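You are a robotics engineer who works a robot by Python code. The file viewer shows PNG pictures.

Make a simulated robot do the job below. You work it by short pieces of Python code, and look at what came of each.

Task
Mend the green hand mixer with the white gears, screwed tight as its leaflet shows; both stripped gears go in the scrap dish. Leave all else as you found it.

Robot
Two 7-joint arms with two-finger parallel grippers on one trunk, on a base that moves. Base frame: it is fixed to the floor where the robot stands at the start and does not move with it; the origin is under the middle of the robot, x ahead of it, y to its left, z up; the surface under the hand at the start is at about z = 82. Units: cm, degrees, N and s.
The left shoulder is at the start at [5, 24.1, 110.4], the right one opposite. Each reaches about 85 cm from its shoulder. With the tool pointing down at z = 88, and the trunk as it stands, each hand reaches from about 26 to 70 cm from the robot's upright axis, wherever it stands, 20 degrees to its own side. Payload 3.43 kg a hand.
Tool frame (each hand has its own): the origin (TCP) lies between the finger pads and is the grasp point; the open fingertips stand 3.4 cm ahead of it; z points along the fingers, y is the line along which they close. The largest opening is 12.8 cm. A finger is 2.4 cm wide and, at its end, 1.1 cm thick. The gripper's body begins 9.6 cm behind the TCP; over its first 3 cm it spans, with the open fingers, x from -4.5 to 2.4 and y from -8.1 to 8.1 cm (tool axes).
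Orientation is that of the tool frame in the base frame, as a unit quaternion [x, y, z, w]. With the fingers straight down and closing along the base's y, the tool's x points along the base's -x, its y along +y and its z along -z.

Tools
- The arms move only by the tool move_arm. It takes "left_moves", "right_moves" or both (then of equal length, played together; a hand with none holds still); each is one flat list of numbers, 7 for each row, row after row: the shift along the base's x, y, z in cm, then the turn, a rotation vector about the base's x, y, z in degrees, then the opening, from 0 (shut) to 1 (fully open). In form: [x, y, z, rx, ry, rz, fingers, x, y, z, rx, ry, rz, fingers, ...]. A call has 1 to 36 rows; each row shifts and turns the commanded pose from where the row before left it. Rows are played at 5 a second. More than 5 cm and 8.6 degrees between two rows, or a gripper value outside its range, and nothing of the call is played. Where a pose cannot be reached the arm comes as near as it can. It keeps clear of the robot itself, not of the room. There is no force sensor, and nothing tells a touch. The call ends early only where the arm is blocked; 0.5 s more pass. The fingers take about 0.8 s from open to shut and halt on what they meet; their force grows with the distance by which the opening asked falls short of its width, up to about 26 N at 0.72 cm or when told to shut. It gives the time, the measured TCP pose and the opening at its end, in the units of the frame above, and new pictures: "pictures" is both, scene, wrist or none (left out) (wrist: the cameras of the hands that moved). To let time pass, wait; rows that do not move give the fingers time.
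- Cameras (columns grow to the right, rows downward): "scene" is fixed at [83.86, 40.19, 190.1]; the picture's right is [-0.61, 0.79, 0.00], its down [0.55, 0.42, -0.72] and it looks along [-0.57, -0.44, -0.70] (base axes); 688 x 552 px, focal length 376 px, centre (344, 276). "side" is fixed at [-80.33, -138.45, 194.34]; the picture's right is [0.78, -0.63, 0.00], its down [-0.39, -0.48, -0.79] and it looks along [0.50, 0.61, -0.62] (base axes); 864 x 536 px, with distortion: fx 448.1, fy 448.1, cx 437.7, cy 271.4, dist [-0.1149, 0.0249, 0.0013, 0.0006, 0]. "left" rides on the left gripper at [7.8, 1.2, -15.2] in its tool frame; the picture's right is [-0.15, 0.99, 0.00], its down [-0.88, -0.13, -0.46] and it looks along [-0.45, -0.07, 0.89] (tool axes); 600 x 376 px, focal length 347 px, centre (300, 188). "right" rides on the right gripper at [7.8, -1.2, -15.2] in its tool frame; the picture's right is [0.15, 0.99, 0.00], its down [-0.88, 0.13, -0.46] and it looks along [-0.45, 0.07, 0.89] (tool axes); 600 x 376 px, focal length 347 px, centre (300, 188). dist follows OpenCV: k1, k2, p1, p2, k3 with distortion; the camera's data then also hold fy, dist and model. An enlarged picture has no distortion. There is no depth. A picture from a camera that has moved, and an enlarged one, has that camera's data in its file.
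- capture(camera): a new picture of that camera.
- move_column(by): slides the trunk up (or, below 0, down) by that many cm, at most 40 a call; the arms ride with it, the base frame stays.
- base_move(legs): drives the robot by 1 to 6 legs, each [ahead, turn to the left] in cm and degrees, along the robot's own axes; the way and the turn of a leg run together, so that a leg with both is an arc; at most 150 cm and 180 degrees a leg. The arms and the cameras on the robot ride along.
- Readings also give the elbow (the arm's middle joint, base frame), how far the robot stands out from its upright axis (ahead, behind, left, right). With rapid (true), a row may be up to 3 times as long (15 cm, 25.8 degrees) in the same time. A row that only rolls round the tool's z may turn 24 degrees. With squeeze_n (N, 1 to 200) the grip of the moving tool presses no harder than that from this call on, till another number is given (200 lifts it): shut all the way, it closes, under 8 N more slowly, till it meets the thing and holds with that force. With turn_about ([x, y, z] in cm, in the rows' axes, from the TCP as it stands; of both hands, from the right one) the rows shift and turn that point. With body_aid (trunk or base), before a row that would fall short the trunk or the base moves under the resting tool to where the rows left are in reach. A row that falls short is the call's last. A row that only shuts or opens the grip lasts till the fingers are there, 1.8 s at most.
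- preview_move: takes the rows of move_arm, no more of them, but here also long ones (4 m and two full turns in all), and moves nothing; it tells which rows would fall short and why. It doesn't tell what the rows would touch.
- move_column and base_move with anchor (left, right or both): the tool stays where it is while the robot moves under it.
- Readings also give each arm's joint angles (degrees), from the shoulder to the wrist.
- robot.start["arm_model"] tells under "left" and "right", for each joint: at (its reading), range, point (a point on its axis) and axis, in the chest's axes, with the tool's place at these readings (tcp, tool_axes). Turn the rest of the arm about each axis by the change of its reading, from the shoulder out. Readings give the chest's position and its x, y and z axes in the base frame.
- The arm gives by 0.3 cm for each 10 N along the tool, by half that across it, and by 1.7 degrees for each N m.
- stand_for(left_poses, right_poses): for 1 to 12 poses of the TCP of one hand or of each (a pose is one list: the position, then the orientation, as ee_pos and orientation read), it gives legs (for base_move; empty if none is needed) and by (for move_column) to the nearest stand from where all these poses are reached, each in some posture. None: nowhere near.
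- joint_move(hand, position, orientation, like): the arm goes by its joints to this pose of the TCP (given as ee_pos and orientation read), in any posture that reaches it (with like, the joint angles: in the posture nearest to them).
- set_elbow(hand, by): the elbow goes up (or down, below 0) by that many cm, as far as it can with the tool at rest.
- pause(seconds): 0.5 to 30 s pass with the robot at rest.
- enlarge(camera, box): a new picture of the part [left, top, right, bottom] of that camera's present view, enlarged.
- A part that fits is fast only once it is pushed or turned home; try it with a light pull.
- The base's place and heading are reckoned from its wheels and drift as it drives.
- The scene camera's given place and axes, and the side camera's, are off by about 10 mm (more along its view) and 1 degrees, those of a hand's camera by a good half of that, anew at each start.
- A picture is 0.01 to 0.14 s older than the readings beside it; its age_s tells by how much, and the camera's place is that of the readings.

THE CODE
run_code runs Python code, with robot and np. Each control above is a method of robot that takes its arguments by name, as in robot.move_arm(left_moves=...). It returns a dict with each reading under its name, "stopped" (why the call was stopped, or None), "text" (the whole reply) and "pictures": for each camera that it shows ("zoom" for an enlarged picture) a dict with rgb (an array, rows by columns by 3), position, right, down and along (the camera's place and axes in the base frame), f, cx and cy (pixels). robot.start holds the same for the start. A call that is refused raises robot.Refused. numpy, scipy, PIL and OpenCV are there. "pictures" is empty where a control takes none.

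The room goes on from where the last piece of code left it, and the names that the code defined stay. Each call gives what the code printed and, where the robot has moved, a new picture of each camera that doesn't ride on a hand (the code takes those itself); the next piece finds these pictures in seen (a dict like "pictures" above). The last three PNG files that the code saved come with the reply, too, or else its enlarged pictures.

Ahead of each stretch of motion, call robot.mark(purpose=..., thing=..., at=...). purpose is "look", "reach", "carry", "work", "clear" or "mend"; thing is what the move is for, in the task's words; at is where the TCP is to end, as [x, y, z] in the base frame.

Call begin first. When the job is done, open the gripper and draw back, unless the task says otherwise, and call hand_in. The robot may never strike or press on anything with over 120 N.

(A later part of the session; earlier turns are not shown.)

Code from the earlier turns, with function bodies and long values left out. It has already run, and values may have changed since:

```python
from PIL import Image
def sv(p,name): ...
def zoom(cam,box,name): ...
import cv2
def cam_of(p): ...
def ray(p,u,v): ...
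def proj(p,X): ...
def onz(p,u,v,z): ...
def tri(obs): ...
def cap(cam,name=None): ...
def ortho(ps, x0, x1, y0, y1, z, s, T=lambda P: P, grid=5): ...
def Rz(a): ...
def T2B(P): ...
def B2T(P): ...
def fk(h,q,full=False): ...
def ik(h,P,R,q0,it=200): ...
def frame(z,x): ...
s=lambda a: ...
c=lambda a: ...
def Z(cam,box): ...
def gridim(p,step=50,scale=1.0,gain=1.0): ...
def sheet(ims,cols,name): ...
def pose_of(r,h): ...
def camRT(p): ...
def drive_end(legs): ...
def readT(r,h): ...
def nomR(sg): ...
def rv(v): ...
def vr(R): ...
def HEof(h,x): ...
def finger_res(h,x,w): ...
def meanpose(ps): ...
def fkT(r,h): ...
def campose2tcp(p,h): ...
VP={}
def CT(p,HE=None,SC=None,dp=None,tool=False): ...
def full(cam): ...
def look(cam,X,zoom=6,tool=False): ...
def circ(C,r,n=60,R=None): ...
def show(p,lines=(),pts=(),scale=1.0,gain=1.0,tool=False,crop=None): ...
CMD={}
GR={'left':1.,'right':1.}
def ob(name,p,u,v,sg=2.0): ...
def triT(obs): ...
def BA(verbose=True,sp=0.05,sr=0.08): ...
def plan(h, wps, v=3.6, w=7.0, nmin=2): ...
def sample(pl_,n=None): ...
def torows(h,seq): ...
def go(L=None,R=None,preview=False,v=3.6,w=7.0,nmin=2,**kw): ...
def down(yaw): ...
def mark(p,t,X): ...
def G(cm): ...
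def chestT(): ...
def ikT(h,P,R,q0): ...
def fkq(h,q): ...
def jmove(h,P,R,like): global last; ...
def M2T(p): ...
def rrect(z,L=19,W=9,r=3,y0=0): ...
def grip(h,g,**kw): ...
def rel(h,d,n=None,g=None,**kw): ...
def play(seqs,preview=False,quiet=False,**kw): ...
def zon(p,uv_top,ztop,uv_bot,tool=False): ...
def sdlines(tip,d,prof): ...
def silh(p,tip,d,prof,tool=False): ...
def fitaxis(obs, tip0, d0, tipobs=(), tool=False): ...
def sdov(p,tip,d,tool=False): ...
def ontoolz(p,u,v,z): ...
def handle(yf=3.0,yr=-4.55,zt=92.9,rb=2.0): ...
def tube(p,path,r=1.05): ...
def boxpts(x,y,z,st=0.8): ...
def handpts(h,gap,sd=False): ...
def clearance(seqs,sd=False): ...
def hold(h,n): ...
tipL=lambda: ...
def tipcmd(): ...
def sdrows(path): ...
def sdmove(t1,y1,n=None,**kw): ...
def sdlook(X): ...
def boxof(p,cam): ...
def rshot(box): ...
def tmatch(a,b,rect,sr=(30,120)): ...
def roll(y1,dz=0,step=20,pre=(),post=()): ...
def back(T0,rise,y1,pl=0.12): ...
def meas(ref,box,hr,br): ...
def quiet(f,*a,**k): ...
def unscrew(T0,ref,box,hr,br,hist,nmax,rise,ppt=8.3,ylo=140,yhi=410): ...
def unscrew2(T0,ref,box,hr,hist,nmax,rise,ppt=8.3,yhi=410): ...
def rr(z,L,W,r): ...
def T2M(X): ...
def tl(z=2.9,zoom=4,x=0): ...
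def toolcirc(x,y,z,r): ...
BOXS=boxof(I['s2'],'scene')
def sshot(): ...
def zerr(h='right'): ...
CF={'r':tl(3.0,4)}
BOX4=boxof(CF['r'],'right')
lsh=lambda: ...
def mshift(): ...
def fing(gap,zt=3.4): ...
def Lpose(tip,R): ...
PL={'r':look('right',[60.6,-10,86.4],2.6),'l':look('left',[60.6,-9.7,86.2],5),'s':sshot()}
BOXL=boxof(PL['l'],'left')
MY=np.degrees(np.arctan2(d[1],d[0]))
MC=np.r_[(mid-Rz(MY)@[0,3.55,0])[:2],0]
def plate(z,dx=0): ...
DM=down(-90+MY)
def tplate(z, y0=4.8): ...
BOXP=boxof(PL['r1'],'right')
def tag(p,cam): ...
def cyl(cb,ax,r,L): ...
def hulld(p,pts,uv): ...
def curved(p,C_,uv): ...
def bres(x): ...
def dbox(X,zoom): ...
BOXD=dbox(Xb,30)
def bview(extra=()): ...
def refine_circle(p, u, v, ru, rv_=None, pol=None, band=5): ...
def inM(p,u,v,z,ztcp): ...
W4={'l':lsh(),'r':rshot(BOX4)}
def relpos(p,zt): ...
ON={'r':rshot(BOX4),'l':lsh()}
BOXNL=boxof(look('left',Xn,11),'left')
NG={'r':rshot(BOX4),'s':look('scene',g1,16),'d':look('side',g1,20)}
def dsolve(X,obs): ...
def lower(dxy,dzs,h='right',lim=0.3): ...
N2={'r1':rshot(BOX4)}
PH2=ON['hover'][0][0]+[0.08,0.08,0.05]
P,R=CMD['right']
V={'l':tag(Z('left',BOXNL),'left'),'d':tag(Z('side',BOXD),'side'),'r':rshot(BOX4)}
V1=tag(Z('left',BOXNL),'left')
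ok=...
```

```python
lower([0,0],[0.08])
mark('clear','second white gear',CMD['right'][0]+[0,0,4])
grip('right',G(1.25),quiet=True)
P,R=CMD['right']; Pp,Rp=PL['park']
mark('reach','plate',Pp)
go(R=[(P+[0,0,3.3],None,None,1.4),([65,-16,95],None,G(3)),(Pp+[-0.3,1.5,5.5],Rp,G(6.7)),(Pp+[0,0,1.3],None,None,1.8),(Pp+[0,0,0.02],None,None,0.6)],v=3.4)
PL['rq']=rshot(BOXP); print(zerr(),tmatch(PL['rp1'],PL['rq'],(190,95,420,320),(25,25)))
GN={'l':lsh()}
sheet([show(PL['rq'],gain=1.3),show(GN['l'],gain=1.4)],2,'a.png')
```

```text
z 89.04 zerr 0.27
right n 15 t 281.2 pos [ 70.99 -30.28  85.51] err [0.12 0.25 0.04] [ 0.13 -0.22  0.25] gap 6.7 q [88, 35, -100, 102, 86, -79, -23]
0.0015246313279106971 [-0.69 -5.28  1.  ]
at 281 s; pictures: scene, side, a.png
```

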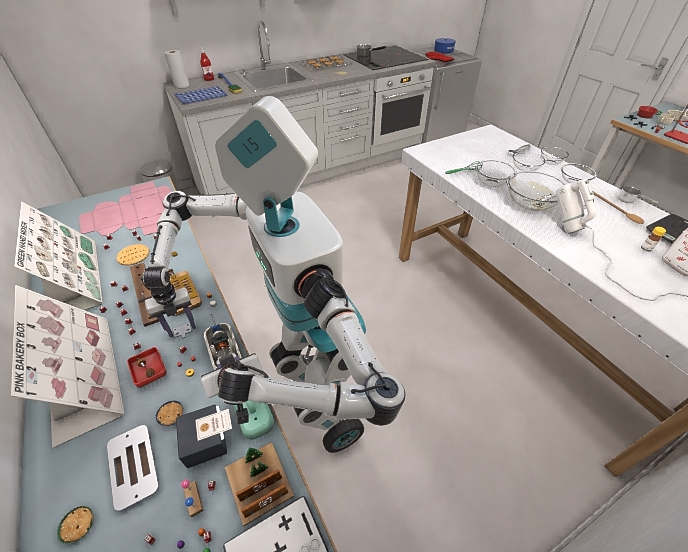

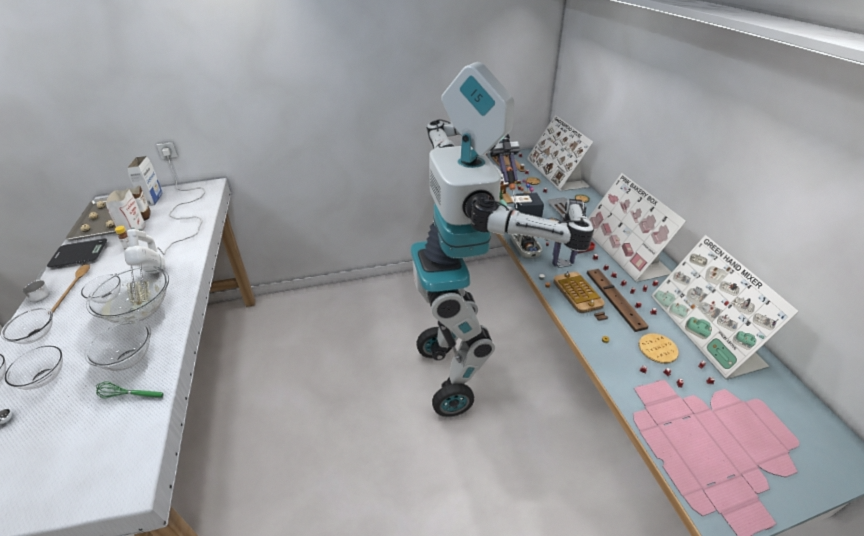

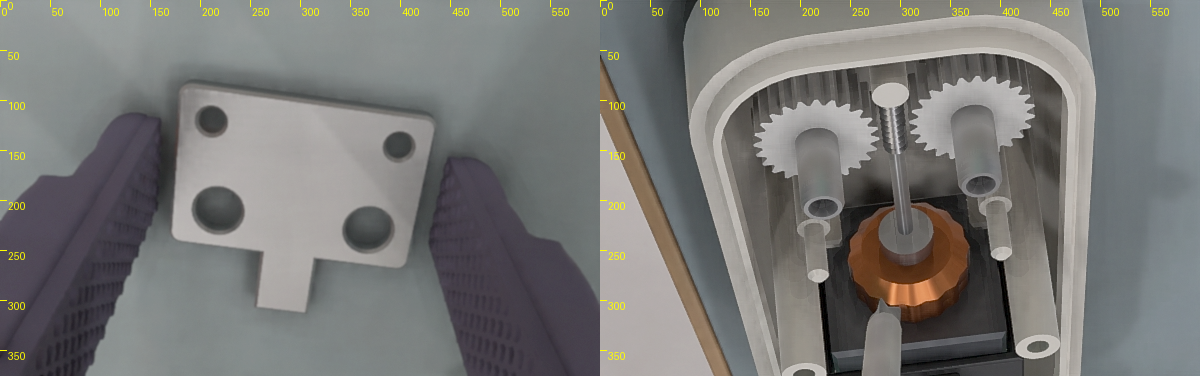

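```python
np.set_printoptions(precision=3,suppress=True,linewidth=150)
def desc(D):
    o={}
    for k,v in D.items():
        if isinstance(v,dict) and 'rgb' in v: o[k]='pic:%s@%s'%(v.get('cam'),v.get('stop'))
        elif isinstance(v,tuple) and len(v)==2 and hasattr(v[1],'shape'): o[k]=(np.round(v[0],2).tolist(),'yaw %.1f'%np.degrees(np.arctan2(-v[1][1,0],-v[1][0,0])))
        else: o[k]=str(v)[:80]
    return o
for n in ['PL','CF','CN','EJ','CV','K','BT','S','H']:
    print(n,desc(globals()[n]))
print(CMD['right'][0],GR, MC,MY,BOXP,BOX4,BOXL,BOXS,BOXD)
```

```text
PL {'r': 'pic:right@90', 'l': 'pic:left@90', 's': 'pic:scene@90', 'r1': 'pic:right@91', 'pose': ([60.55, -9.94, 89.51], 'yaw 87.8'), 'r2': 'pic:right@92', 'l2': 'pic:left@92', 'r3': 'pic:right@93', 'l3': 'pic:left@93', 'park': ([70.87, -30.53, 85.45], 'yaw 87.8'), 'rp0': 'pic:right@94', 'rp1': 'pic:right@95', 'rq': 'pic:right@142'}
CF {'r': 'pic:right@75', 'pose': ([62.56, -10.9, 89.7], 'yaw 88.8'), 'r0': 'pic:right@76', 's0': 'pic:scene@76', 'l0': 'pic:left@76', 'r1': 'pic:right@77', 's1': 'pic:scene@77', 'l1': 'pic:left@77', 'r2': 'pic:right@78', 'l2': 'pic:left@78', 'r3': 'pic:right@79', 'l3': 'pic:left@79', 's3': 'pic:scene@79', 'd3': 'pic:side@79', 'rw': 'pic:right@79', 'park': ([74.88, -16.2, 85.4], 'yaw 88.8'), 'rp0': 'pic:right@80', 'rp1': 'pic:right@81'}
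CN {'r': 'pic:right@82', 'pose': ([58.27, -10.82, 90.1], 'yaw 88.8'), 'r0': 'pic:right@83', 'r1': 'pic:right@84', 'r2': 'pic:right@87', 'park': ([70.38, -16.2, 85.4], 'yaw 88.8'), 'rp0': 'pic:right@88', 'rp1': 'pic:right@89'}
EJ {'r': 'pic:right@64', 'pose': ([60.38, -8.87, 91.35], 'yaw 88.8'), 'r0': 'pic:right@65', 'BOX': '[194.88990878540568, 90.05726356216995, 394.9091118578973, 215.40263082093134]', 's0': 'pic:scene@65', 'd0': 'pic:side@65', 'r1': 'pic:right@66', 's1': 'pic:scene@66', 'd1': 'pic:side@66', 'l1': 'pic:left@66', 'h': 'pic:right@67', 'hs': 'pic:scene@67', 'hd': 'pic:side@67', 'h2': 'pic:right@69', 'hs2': 'pic:scene@69', 'hd2': 'pic:side@69', 'park': ([79.95, -50.74, 88.12], 'yaw 90.0'), 'rp1': 'pic:right@74'}
CV {'pose': ([60.16, -18.57, 94.9], 'yaw 88.8'), 'meas': ([60.29, -18.37, 94.9], 'yaw 88.7'), 'r0': 'pic:right@57', 'f0': 'pic:right@57', 's0': 'pic:scene@57', 'l0': 'pic:left@57', 'r1': 'pic:right@58', 's1': 'pic:scene@58', 'l1': 'pic:left@58', 'l2': 'pic:left@59', 's2': 'pic:scene@59', 'f2': 'pic:right@59', 's3': 'pic:scene@60', 'l3': 'pic:left@60', 'park': ([59.06, 5.63, 91.3], 'yaw 88.8'), 'rp0': 'pic:right@61', 'rp1': 'pic:right@62'}
K {'pose': ([60.25, -22.2, 92.75], 'yaw 90.0'), 'r0': 'pic:right@5', 'l0': 'pic:left@5', 's0': 'pic:scene@5', 'r1': 'pic:right@6', 'l1': 'pic:left@6', 's1': 'pic:scene@6', 'r2': 'pic:right@7', 's2': 'pic:scene@7', 'park': ([58.2, -37.0, 85.7], 'yaw 90.0'), 'rp0': 'pic:right@8', 'rp1': 'pic:right@9'}
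BT {'r': 'pic:right@10', 'l': 'pic:left@10', 'pose': ([60.51, -8.86, 92.9], 'yaw 90.0'), 'r0': 'pic:right@11', 'l0': 'pic:left@11', 'l1': 'pic:left@12', 'l2': 'pic:left@13', 'r2': 'pic:right@13', 'park': ([58.2, -42.0, 85.57], 'yaw 90.0'), 'rp0': 'pic:right@14', 'lstem': 'pic:left@14', 'rp1': 'pic:right@15'}
S {'r': 'pic:right@16', 'r1': 'pic:right@16', 's': 'pic:scene@16', 'h': 'pic:right@16', 'g': 'pic:right@16', 'n': 'pic:right@16', 'pose': ([72.18, -31.73, 85.76], 'yaw -0.3'), 'g0': 'pic:right@18', 'H': "{'r': {'position': array([ 43.21, -54.73, 113.94]), 'right': array([-0.946,  0.3"}
H {'r': 'pic:right@19', 'l': 'pic:left@19', 's': 'pic:scene@19', 'side': 'pic:side@19', 'l1': 'pic:left@19', 'r1': 'pic:right@19', 'side2': 'pic:side@19', 'l2': 'pic:left@20', 'l3': 'pic:left@20', 'l4': 'pic:left@21', 'l5': 'pic:left@22', 'l6': 'pic:left@22', 'pose': '((array([ 60.693, -10.006, 111.005]), array([[-0.   , -1.   ,  0.005],\n       [-'}
[ 70.87 -30.53  85.47] {'left': 0.0, 'right': 0.5234375} [ 60.477 -14.707   0.   ] -2.240916360863713 [169.8729411764706, 75.0036974789916, 419.956974789916, 231.72302521008402] [219.88846320034568, 106.98833357338326, 369.91006769408034, 201.001872389457] [235.79260283442792, 41.083074086876366, 355.80642931213276, 116.29173867957138] [195.16426103554085, 330.8016719418203, 257.7323830003141, 381.0016767740221] [np.float64(509.4972663720955), np.float64(224.93476125923902), np.float64(538.2972663720955), np.float64(242.8014279259057)]
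at 281 s; pictures: none, as the robot has not moved
```

```python
l=lsh(); lf=full('left'); rf=full('right'); r=rshot(BOXP)
sheet([show(PL['r2']),show(PL['l2']),show(PL['r3']),show(PL['l3']),show(r),show(l)],2,'a.png')
sheet([show(lf),show(rf)],2,'b.png')
print(boxof(PL['l2'],'left'),boxof(PL['l3'],'left'),boxof(PL['r2'],'right'),DM, vr(DM@down(0).T))
```

```text
Traceback (most recent call last):
  File "code114", line 4, in <module>
    print(boxof(PL['l2'],'left'),boxof(PL['l3'],'left'),boxof(PL['r2'],'right'),DM, vr(DM@down(0).T))
          ~~~~~^^^^^^^^^^^^^^^^^
  File "code42", line 2, in boxof
    f0=_base[(cam,p['stop'])]['f']; W,Hh=SZ[cam]; k=p['f']/f0; x0=W/2-p['cx']/k; y0=Hh/2-p['cy']/k; return [x0,y0,x0+W/k,y0+Hh/k]
       ~~~~~^^^^^^^^^^^^^^^^^
KeyError: ('left', 92)
at 281 s; pictures: a.png, b.png
```

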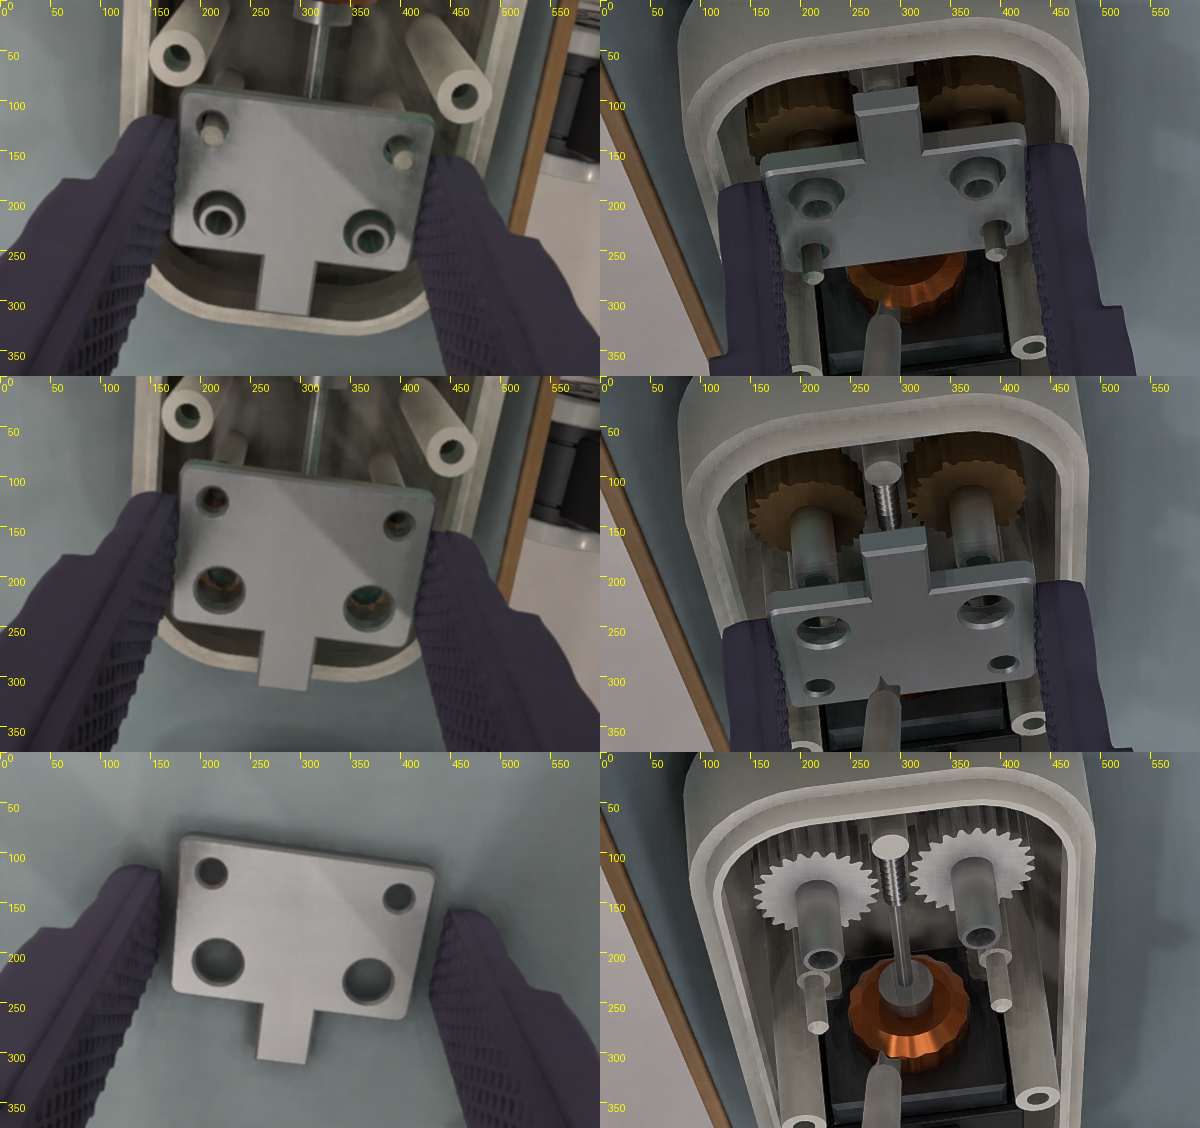

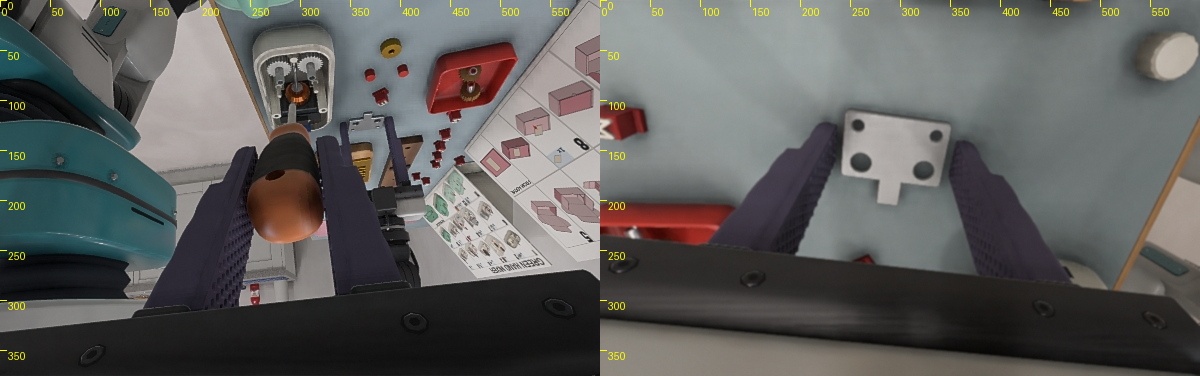

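```python
mark('reach','gear plate',CMD['right'][0])
r=grip('right',0)
a=rshot(BOXP); print(tmatch(PL['r3'],a,(180,90,420,310),(30,30)), tmatch(PL['rp0'],a,(180,90,420,310),(30,30)))
P0=CMD['right'][0]; PT=PL['pose'][0]+[0.14,0.04,0]
wp=[(P0+[0,0,2.0],DM,0,2.0),(P0+[-2.5,5,8.2],DM,0),(PT+[2,-3.5,4.6],DM,0),(PT+[0,0,3.4],DM,0,2.0),(PT+[0,0,1.75],DM,0,1.0)]
sq={'right':sample(plan('right',wp))}; print(len(sq['right']),clearance(sq,True)); print(np.array([x[0] for x in sq['right']]))
sheet([show(a),show(PL['r3'])],2,'a.png')
```

```text
right n 1 t 282.2 pos [ 70.975 -30.267  85.49 ] err [0.105 0.263 0.02 ] [ 0.126 -0.223  0.097] gap 5.91 q [88, 35, -100, 102, 86, -79, -22]
[ 0.347 -1.954  0.842] [ 0.544 -2.431  0.993]
11 [22.8 23.  21.6 19.2 15.8 11.7  8.4  6.   5.4  5.4  5.4]
[[ 70.87  -30.53   86.024]
 [ 70.837 -30.466  87.97 ]
 [ 69.656 -28.123  91.929]
 [ 68.004 -24.767  93.735]
 [ 66.131 -20.694  93.954]
 [ 64.141 -16.347  94.077]
 [ 62.511 -13.062  94.099]
 [ 61.078 -10.548  93.486]
 [ 60.695  -9.9    92.539]
 [ 60.695  -9.9    91.61 ]
 [ 60.695  -9.9    91.26 ]]
at 282 s; pictures: scene, side, a.png
```

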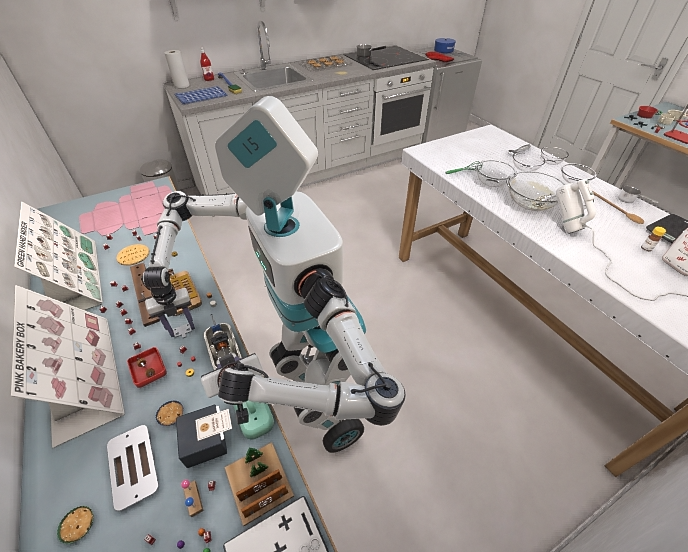

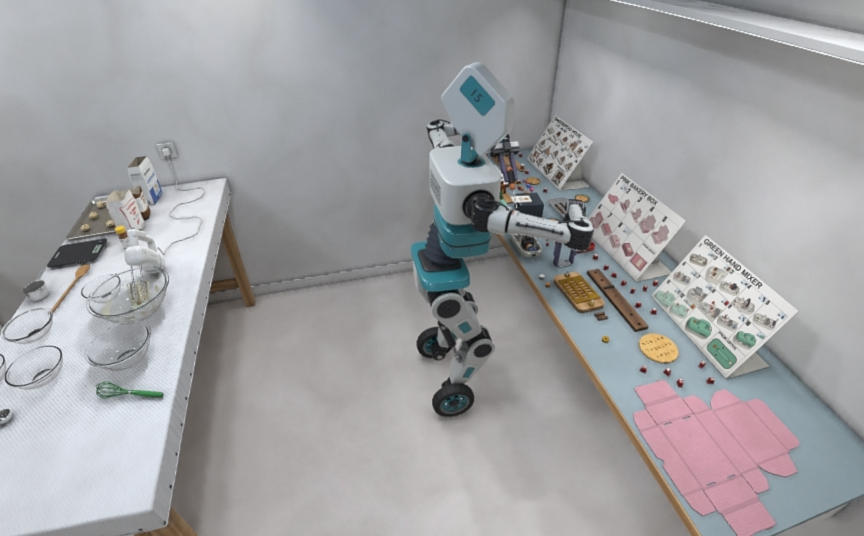

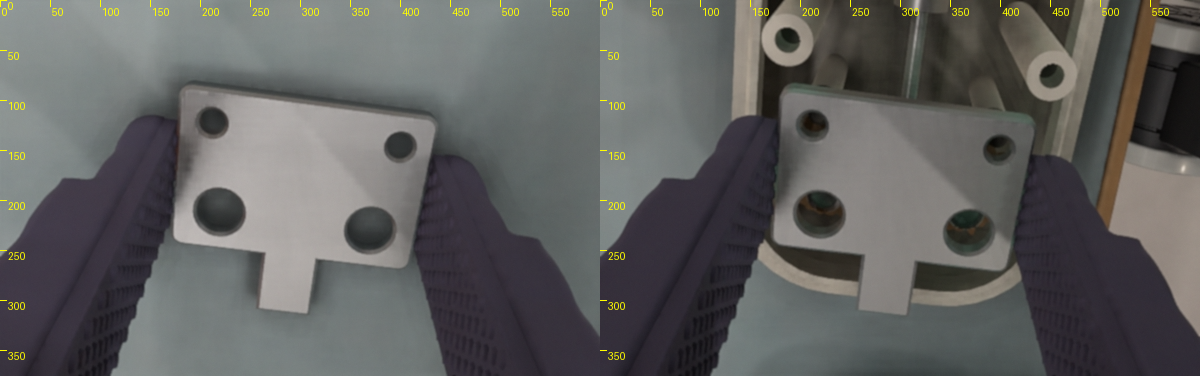

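```python
mark('carry','gear plate',PT)
r=play(sq)
a=rshot(BOXP); l=lsh()
sheet([show(a),show(l),show(PL['r3']),show(PL['l3'])],2,'a.png')
print('plate in hand',tmatch(PL['r3'],a,(180,90,420,310),(30,30)))
print('post F',tmatch(PL['r3'],a,(155,8,218,72),(30,8)),'post N',tmatch(PL['r3'],a,(420,45,482,105),(30,30)))
print('left: plate',tmatch(PL['l3'],l,(175,190,430,330),(30,30)),'lip',tmatch(PL['l3'],l,(90,15,490,75),(30,14)))
```

```text
right n 11 t 284.7 pos [60.76  -9.805 91.24 ] err [ 0.065  0.096 -0.02 ] [ 0.095 -0.064  0.097] gap 5.86 q [93, 3, -96, 101, 92, -84, 8]
plate in hand [ 0.19  -1.571  0.964]
post F [-1.439 -1.518  0.988] post N [-2.302  1.558  0.99 ]
left: plate [3.648 6.586 0.951] lip [ 6.598 -2.825  0.983]
at 285 s; pictures: scene, side, a.png
```

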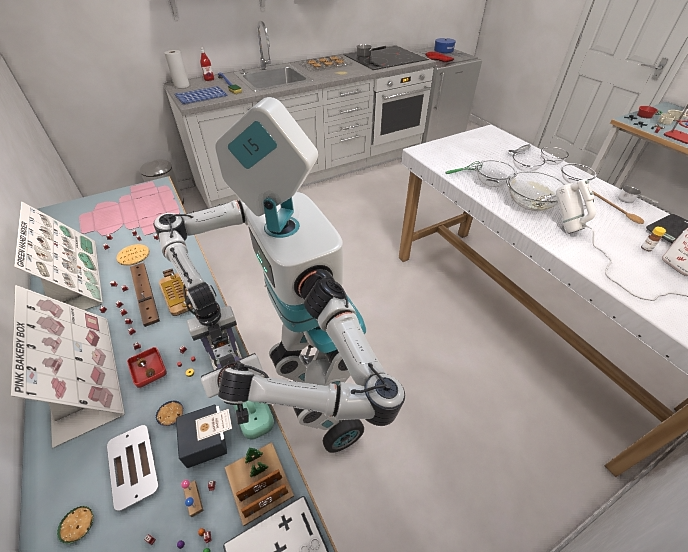

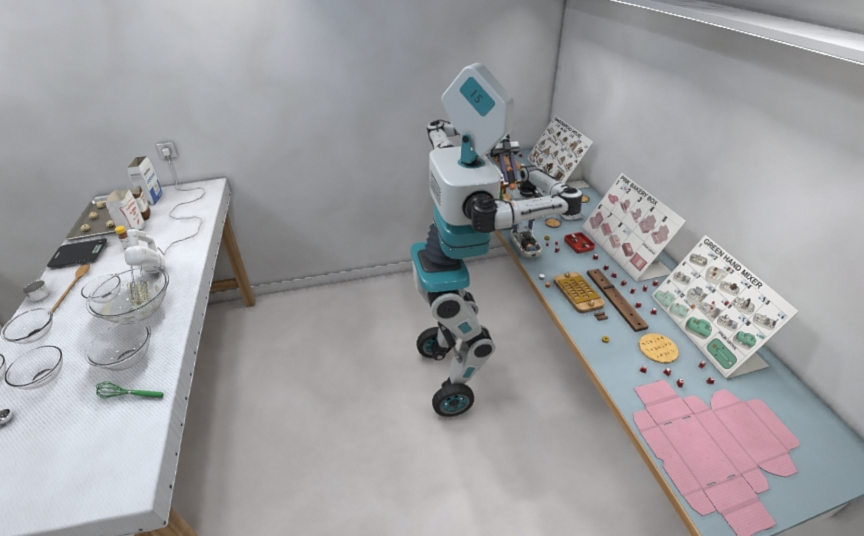

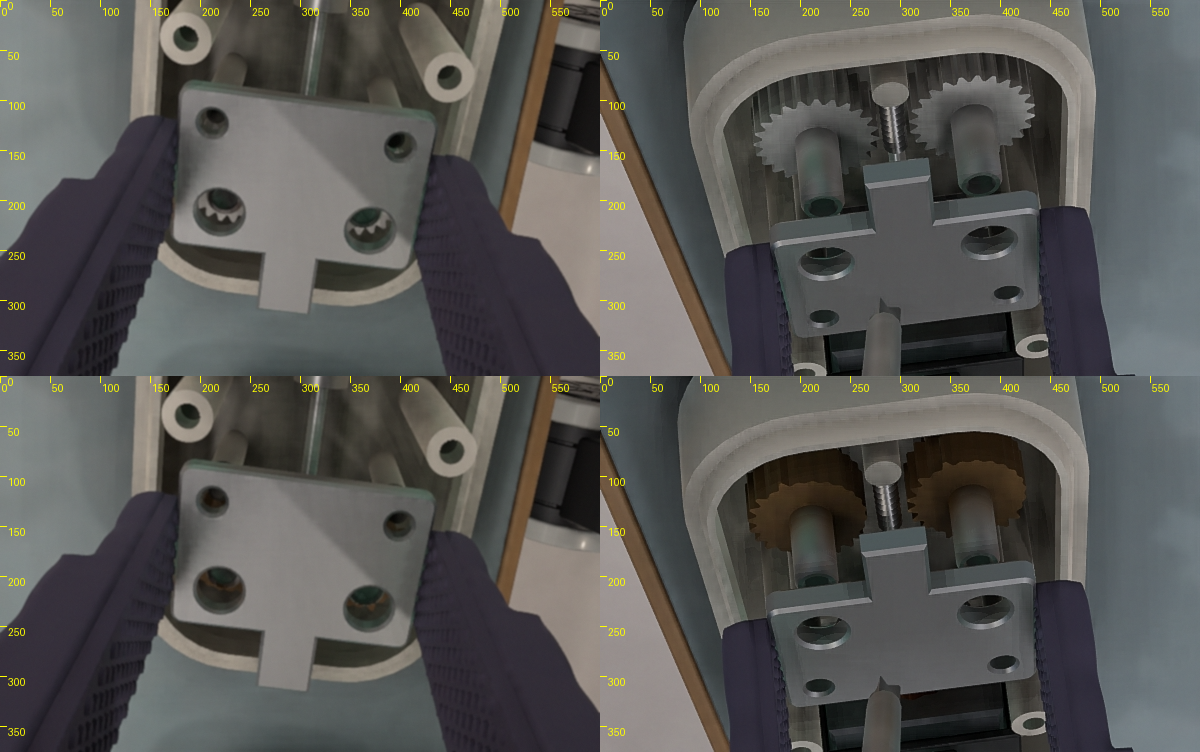

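```python
def posts(p,uF,uN):
    best=None
    for z in np.arange(0,6,0.01):
        A=ontoolz(p,*uF,z);B=ontoolz(p,*uN,z); e=abs(np.linalg.norm(A-B)-5.76)
        if best is None or e<best[0]: best=(e,z,A,B)
    return best[1:]
def ringc(p,u,v,r0,r1,bright=True):
    # centre of a bright ring by fitting an ellipse to its outer edge
    g=cv2.GaussianBlur(cv2.cvtColor(np.ascontiguousarray(p['rgb']),cv2.COLOR_RGB2GRAY).astype(np.float32),(0,0),1.0)
    from scipy.ndimage import map_coordinates as mc
    for it in range(3):
        pts=[];ws=[]
        for a in np.linspace(0,2*np.pi,72,endpoint=False):
            rs=np.arange(r0,r1,0.25); pr=mc(g,[v+rs*np.sin(a),u+rs*np.cos(a)],order=1); d=np.gradient(pr)*(-1 if bright else 1); k=d.argmax(); pts.append([u+rs[k]*np.cos(a),v+rs[k]*np.sin(a)]); ws.append(d[k])
        pts=np.array(pts,np.float32); ws=np.array(ws); pts=pts[ws>np.percentile(ws,15)]
        (u,v),ax,an=cv2.fitEllipse(pts)
    return np.array([u,v]),ax
res={}
for nm,p,uF,uN in [('seat',PL['r2'],(177,57),(464,96)),('r3',PL['r3'],(187,40),(451,76)),('now',a,(186,38),(449,77))]:
    f=ringc(p,*uF,20,33); n=ringc(p,*uN,20,33); z,A,B=posts(p,f[0],n[0]); res[nm]=(A,B)
    print(nm,f,n,z,(A+B)/2,np.degrees(np.arctan2((B-A)[0],(B-A)[1])), VP[('right',p['stop'])][0])
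big=lambda p,x0,y0,x1,y1,k:Image.fromarray(p['rgb'][y0:y1,x0:x1]).resize(((x1-x0)*k,(y1-y0)*k),Image.BICUBIC)
sheet([big(PL['r2'],160,80,450,280,4),big(a,160,80,450,280,4)],1,'a.png')
```

```text
seat (array([176.564,  57.113]), (54.78083801269531, 60.437137603759766)) (array([464.328,  95.379]), (51.91999435424805, 59.7795524597168)) 0.96 [3.235 0.029 0.96 ] 0.3902364846371875 [60.727 -9.889 89.555]
r3 (array([186.874,  38.051]), (50.46942138671875, 57.804473876953125)) (array([451.075,  74.287]), (49.50550842285156, 56.32321548461914)) 2.62 [3.258 0.012 2.62 ] 0.24239519735150142 [60.736 -9.906 91.228]
now (array([185.236,  36.556]), (49.937530517578125, 57.968727111816406)) (array([449.062,  75.722]), (48.70654296875, 55.525047302246094)) 2.62 [ 3.252 -0.025  2.62 ] -0.38768003280777286 [60.669 -9.809 91.206]
at 285 s; pictures: a.png
```

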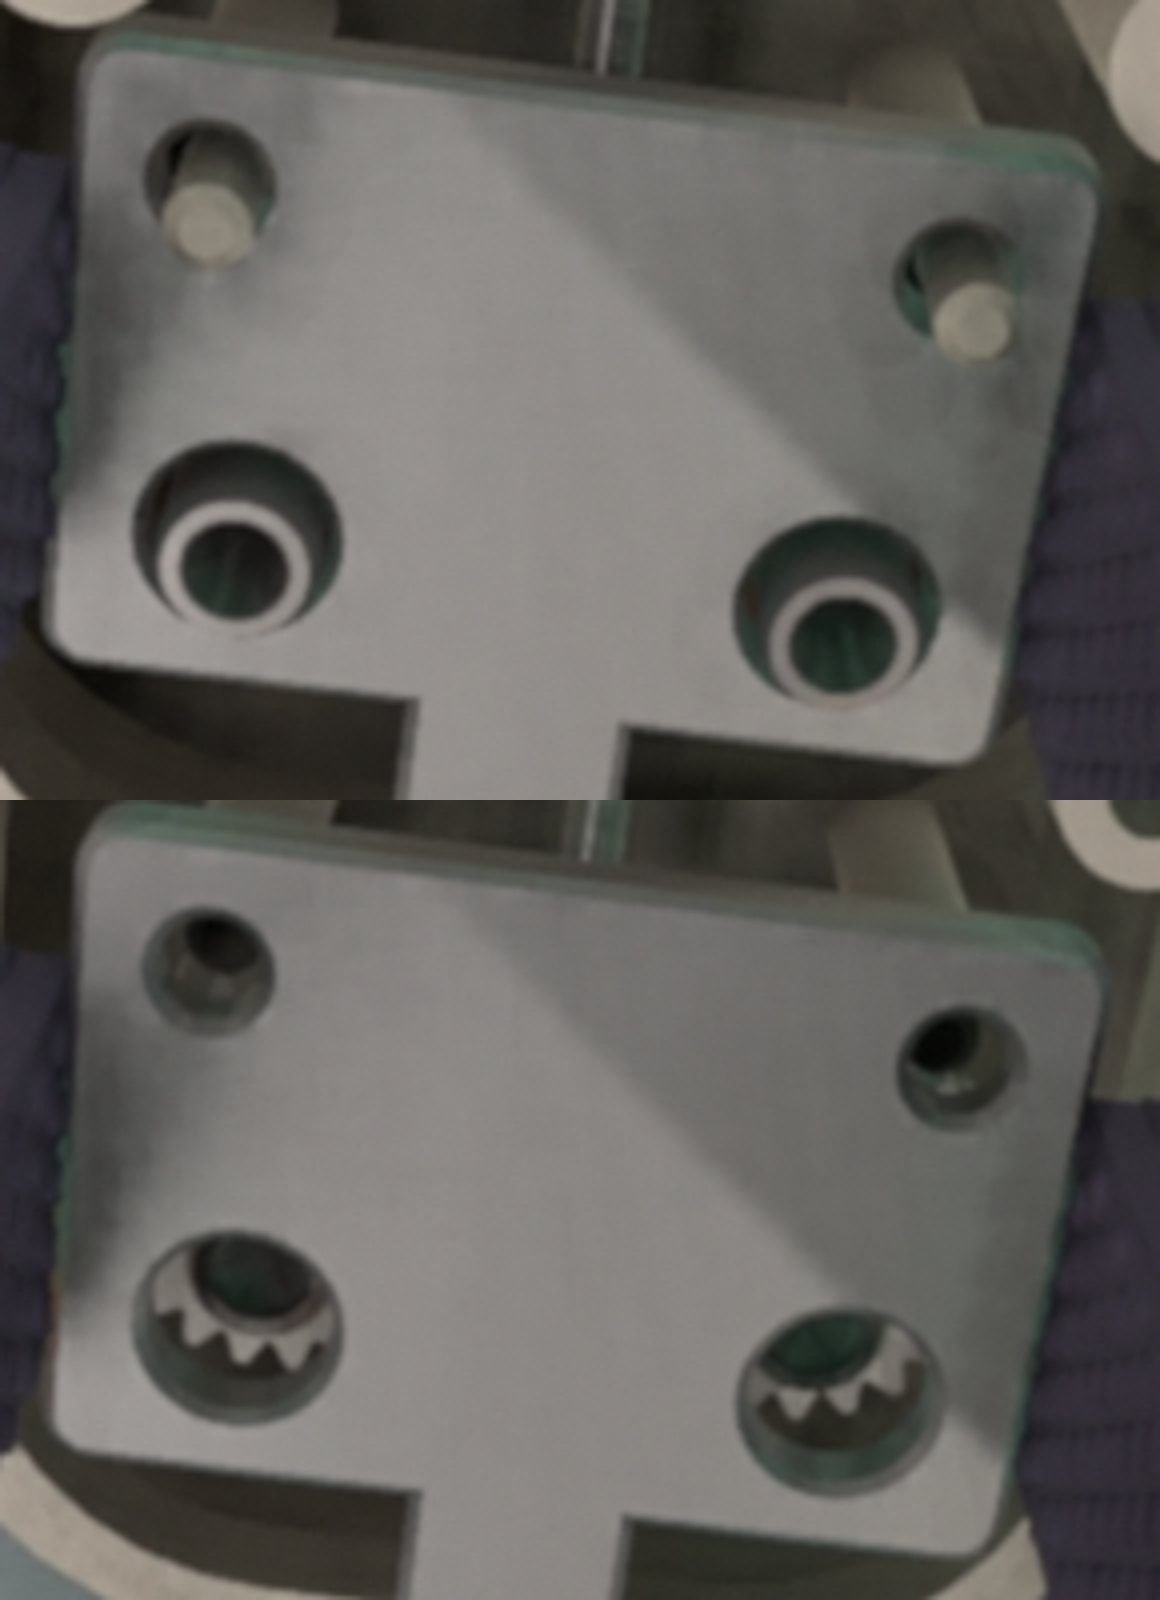

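```python
DM=rv([0,0,-0.7])@DM
P=CMD['right'][0]
play({'right':[(P+[0.07,0.04,-0.2],DM,0),(P+[0.07,0.04,-0.4],DM,0)]})
a=rshot(BOXP); l=lsh()
def postpose(p,uF,uN):
    f=ringc(p,*uF,20,33); n=ringc(p,*uN,20,33); z,A,B=posts(p,f[0],n[0]); print(f[0],n[0],'centre',(A+B)/2,'ang %.2f'%np.degrees(np.arctan2((B-A)[0],(B-A)[1]))); return A,B
postpose(a,(183,42),(453,80))
print('plate in hand',tmatch(PL['r3'],a,(180,90,420,310),(30,30)))
sheet([show(a),show(l)],2,'a.png')
```

```text
right n 2 t 285.4 pos [60.766 -9.868 90.97 ] err [ 0.001 -0.007  0.11 ] [ 0.03  -0.159  0.226] gap 5.86 q [93, 3, -96, 101, 92, -84, 9]
[189.148  39.715] [456.889  77.083] centre [3.282 0.093 2.35 ] ang 0.10
plate in hand [ 0.644 -0.533  0.914]
at 285 s; pictures: scene, side, a.png
```

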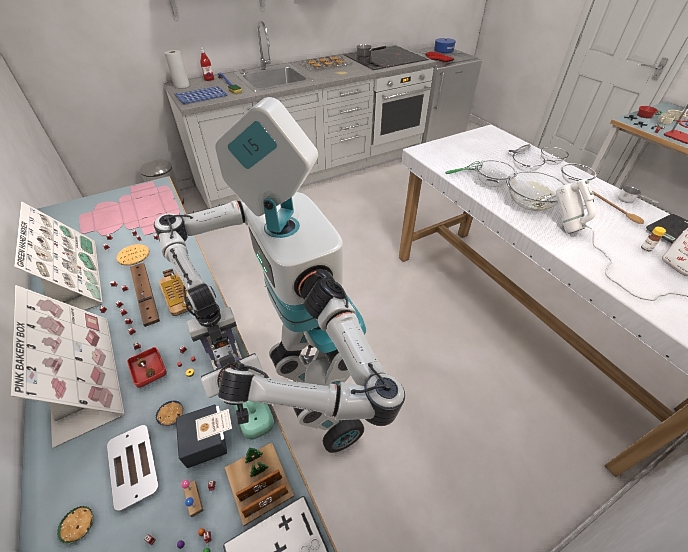

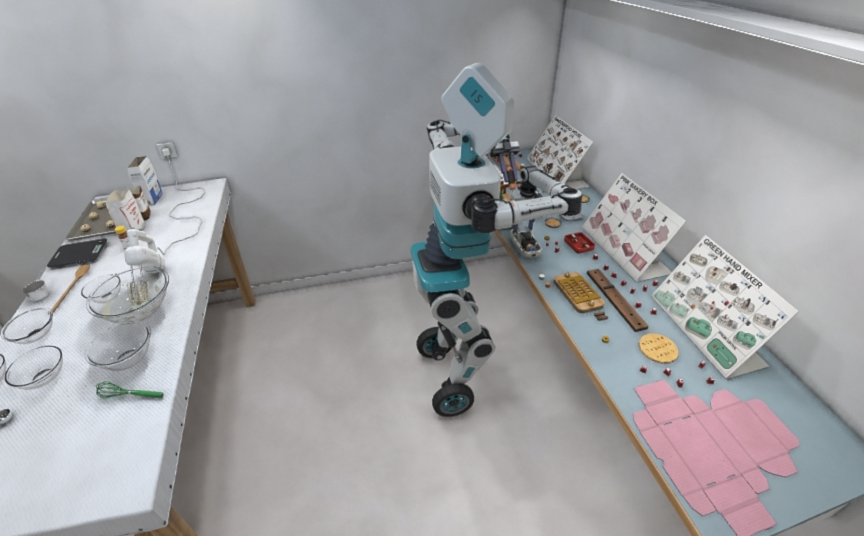

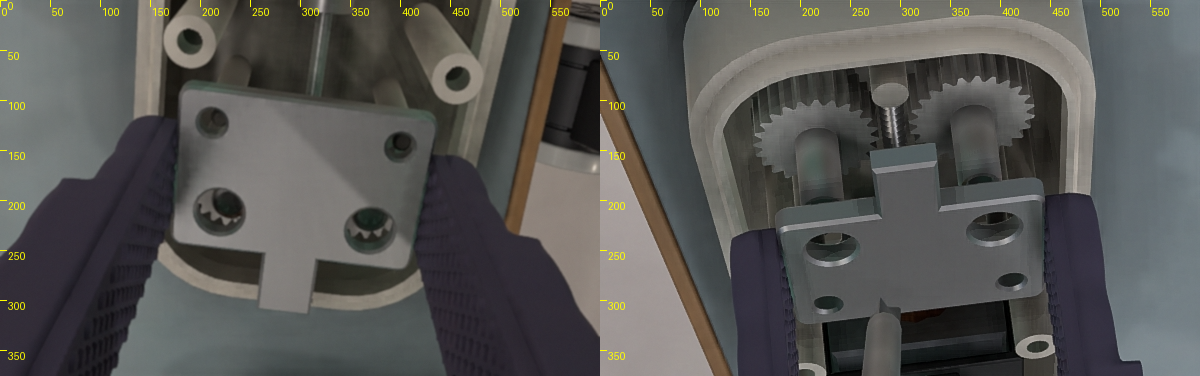

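```python
ok=lower((-0.04,-0.01),[0.55,0.4],lim=0.25)
a=rshot(BOXP); l=lsh()
postpose(a,(180,52),(462,90))
print('plate in hand',tmatch(PL['r3'],a,(180,90,420,310),(30,30)))
sheet([show(a),show(l),show(PL['r2']),show(PL['l2'])],2,'a.png')
```

```text
z 90.31 zerr 0.04
z 89.91 zerr 0.03
[179.243  46.045] [460.9    86.397] centre [3.331 0.014 1.39 ] ang -0.14
plate in hand [ 0.445 -2.256  0.713]
at 287 s; pictures: scene, side, a.png
```

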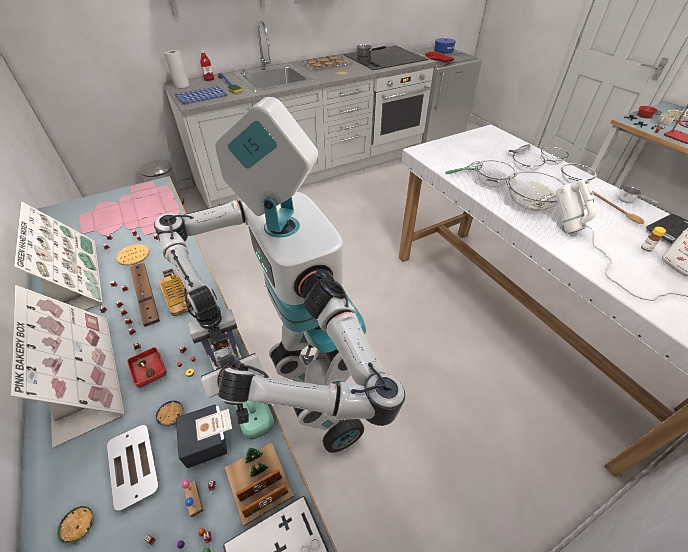

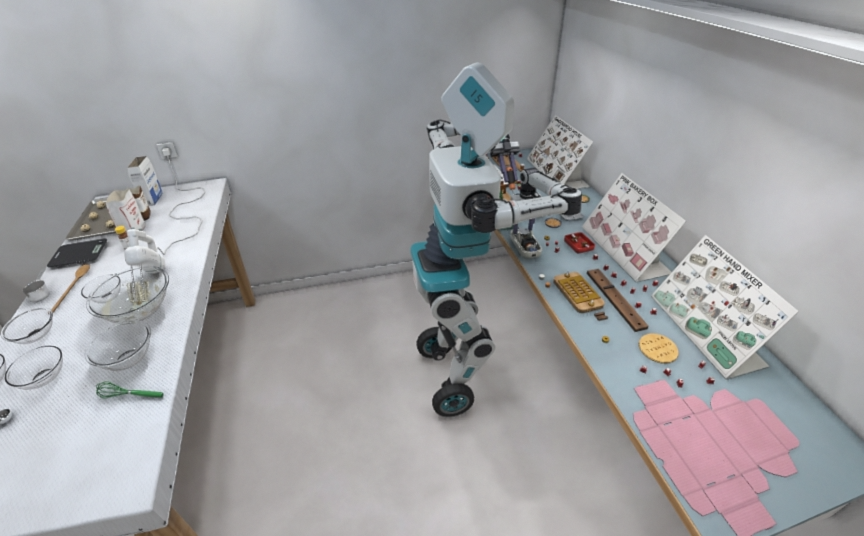

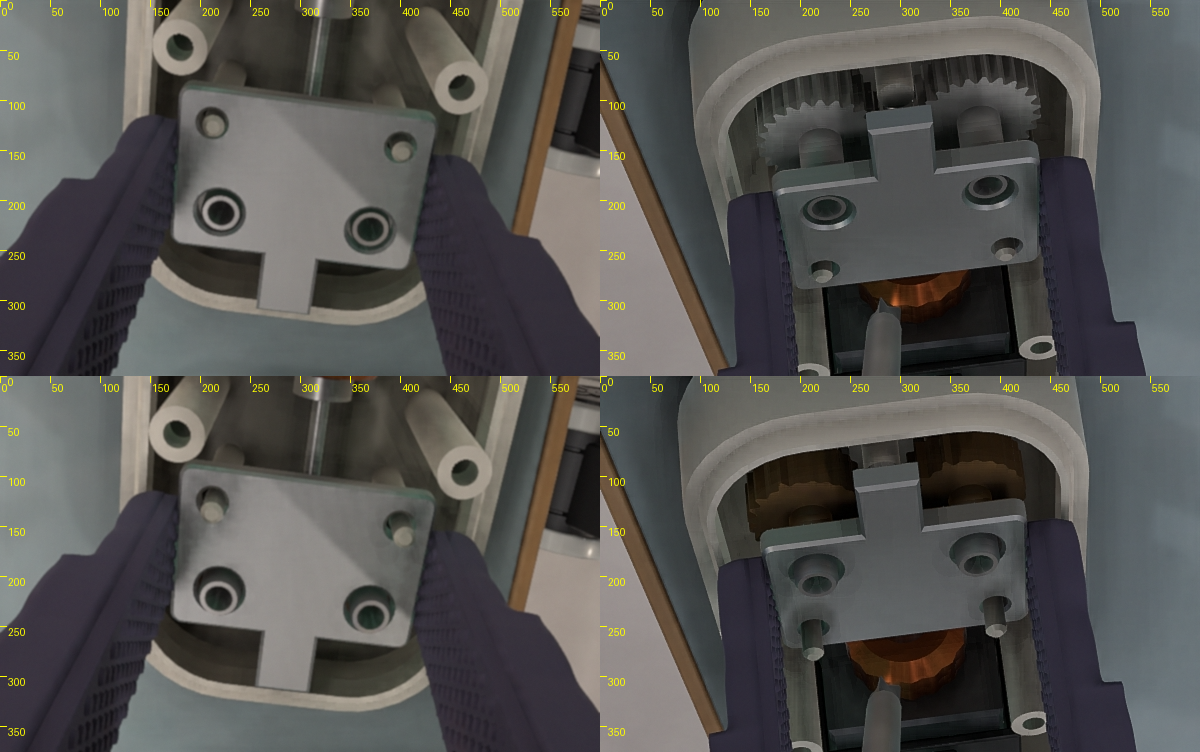

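```python
ok=lower((-0.05,-0.03),[0.42],lim=0.25)
a=rshot(BOXP); l=lsh()
postpose(a,(177,57),(464,96))
sheet([show(a),show(l),show(CF['rp1']),show(CF['r0']),show(CF['r3']),show(CF['l0'])],2,'a.png')
```

```text
z 89.49 zerr 0.16
[176.831  50.263] [463.804  90.894] centre [3.327 0.016 1.04 ] ang -0.07
at 288 s; pictures: scene, side, a.png
```

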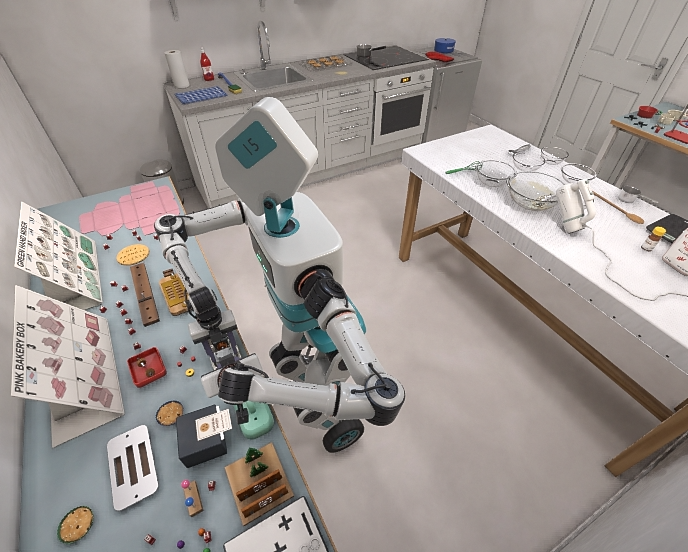

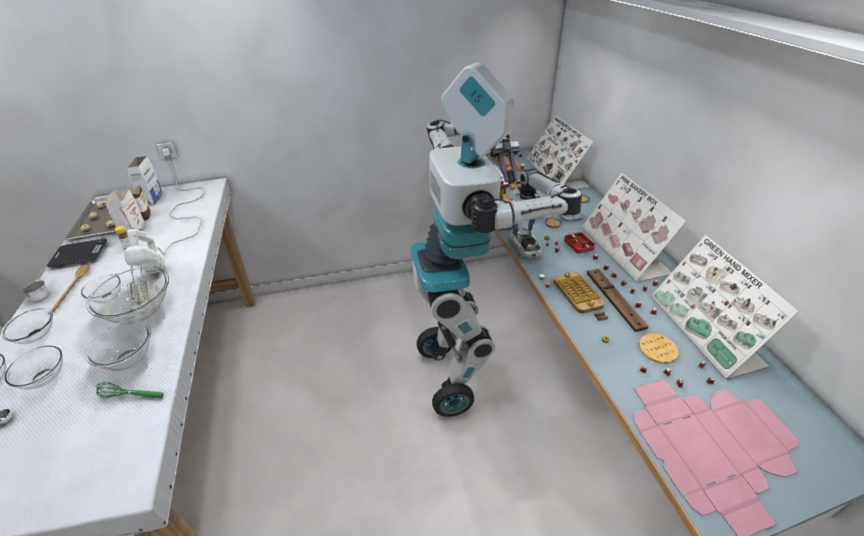

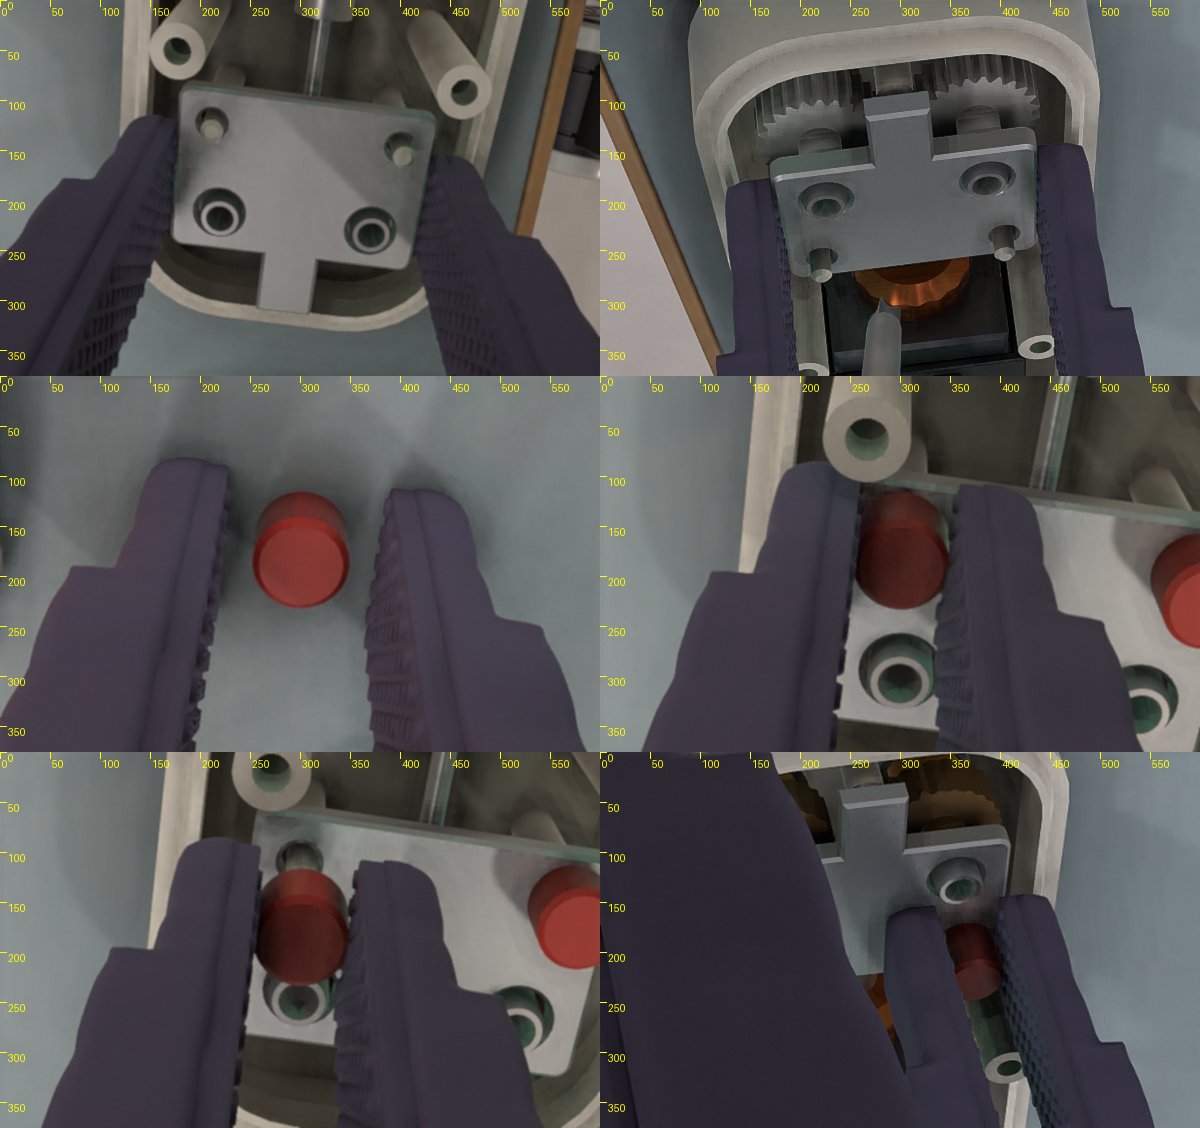

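```python
PL['back']=CMD['right']; PL['rb']=a; PL['lb']=l
P0=CMD['right'][0]; RC=CF['park'][1]; PC=CF['park'][0]+[0,0,0.35]
mark('clear','gear plate',P0+[0,0,3.5])
play({'right':[(P0+[0,0,0.08],DM,G(6.55))]+[(P0+[0,0,0.12],DM,G(6.55))]})
mark('reach','red push cap (far)',PC)
wp=[(P0+[0,0,1.6],DM,G(6.55),1.5),(P0+[1.5,-0.3,4.0],DM,G(6.0),2.5),(P0+[8,-3.5,3.9],RC,G(4)),(PC+[-0.8,0.4,4],RC,G(3.0)),(PC+[0,0,1.6],RC,G(3.0),2.0),(PC,RC,G(3.0),1.0)]
sq={'right':sample(plan('right',wp))}; print(len(sq['right']),clearance(sq,True)); print(np.array([x[0] for x in sq['right']]))
r=play(sq)
a=rshot(BOX4); l=lsh(); print(tmatch(CF['rp1'],a,(245,110,355,240),(60,60)))
sheet([show(a),show(l),show(CF['rp1']),show(PL['l'])],2,'a.png')
```

```text
right n 2 t 289.4 pos [60.792 -9.779 89.62 ] err [0.117 0.121 0.01 ] [ 0.095 -0.065  0.128] gap 6.59 q [93, 2, -98, 101, 91, -82, 9]
10 [ 5.4  5.9  5.7  7.4 10.6 11.7 11.9 11.6 11.5 11.5]
[[ 60.675  -9.9    89.968]
 [ 60.701  -9.905  91.331]
 [ 62.373 -10.256  93.49 ]
 [ 65.918 -11.98   93.453]
 [ 69.727 -13.88   93.174]
 [ 73.247 -15.424  90.814]
 [ 74.637 -16.077  88.46 ]
 [ 74.88  -16.2    86.746]
 [ 74.88  -16.2    85.925]
 [ 74.88  -16.2    85.75 ]]
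right n 10 t 291.9 pos [ 75.109 -16.071  85.83 ] err [0.229 0.129 0.08 ] [ 0.     0.    -0.021] gap 2.96 q [86, 8, -98, 77, 88, -81, -22]
[  8.109 -17.278   0.846]
at 292 s; pictures: scene, side, a.png
```

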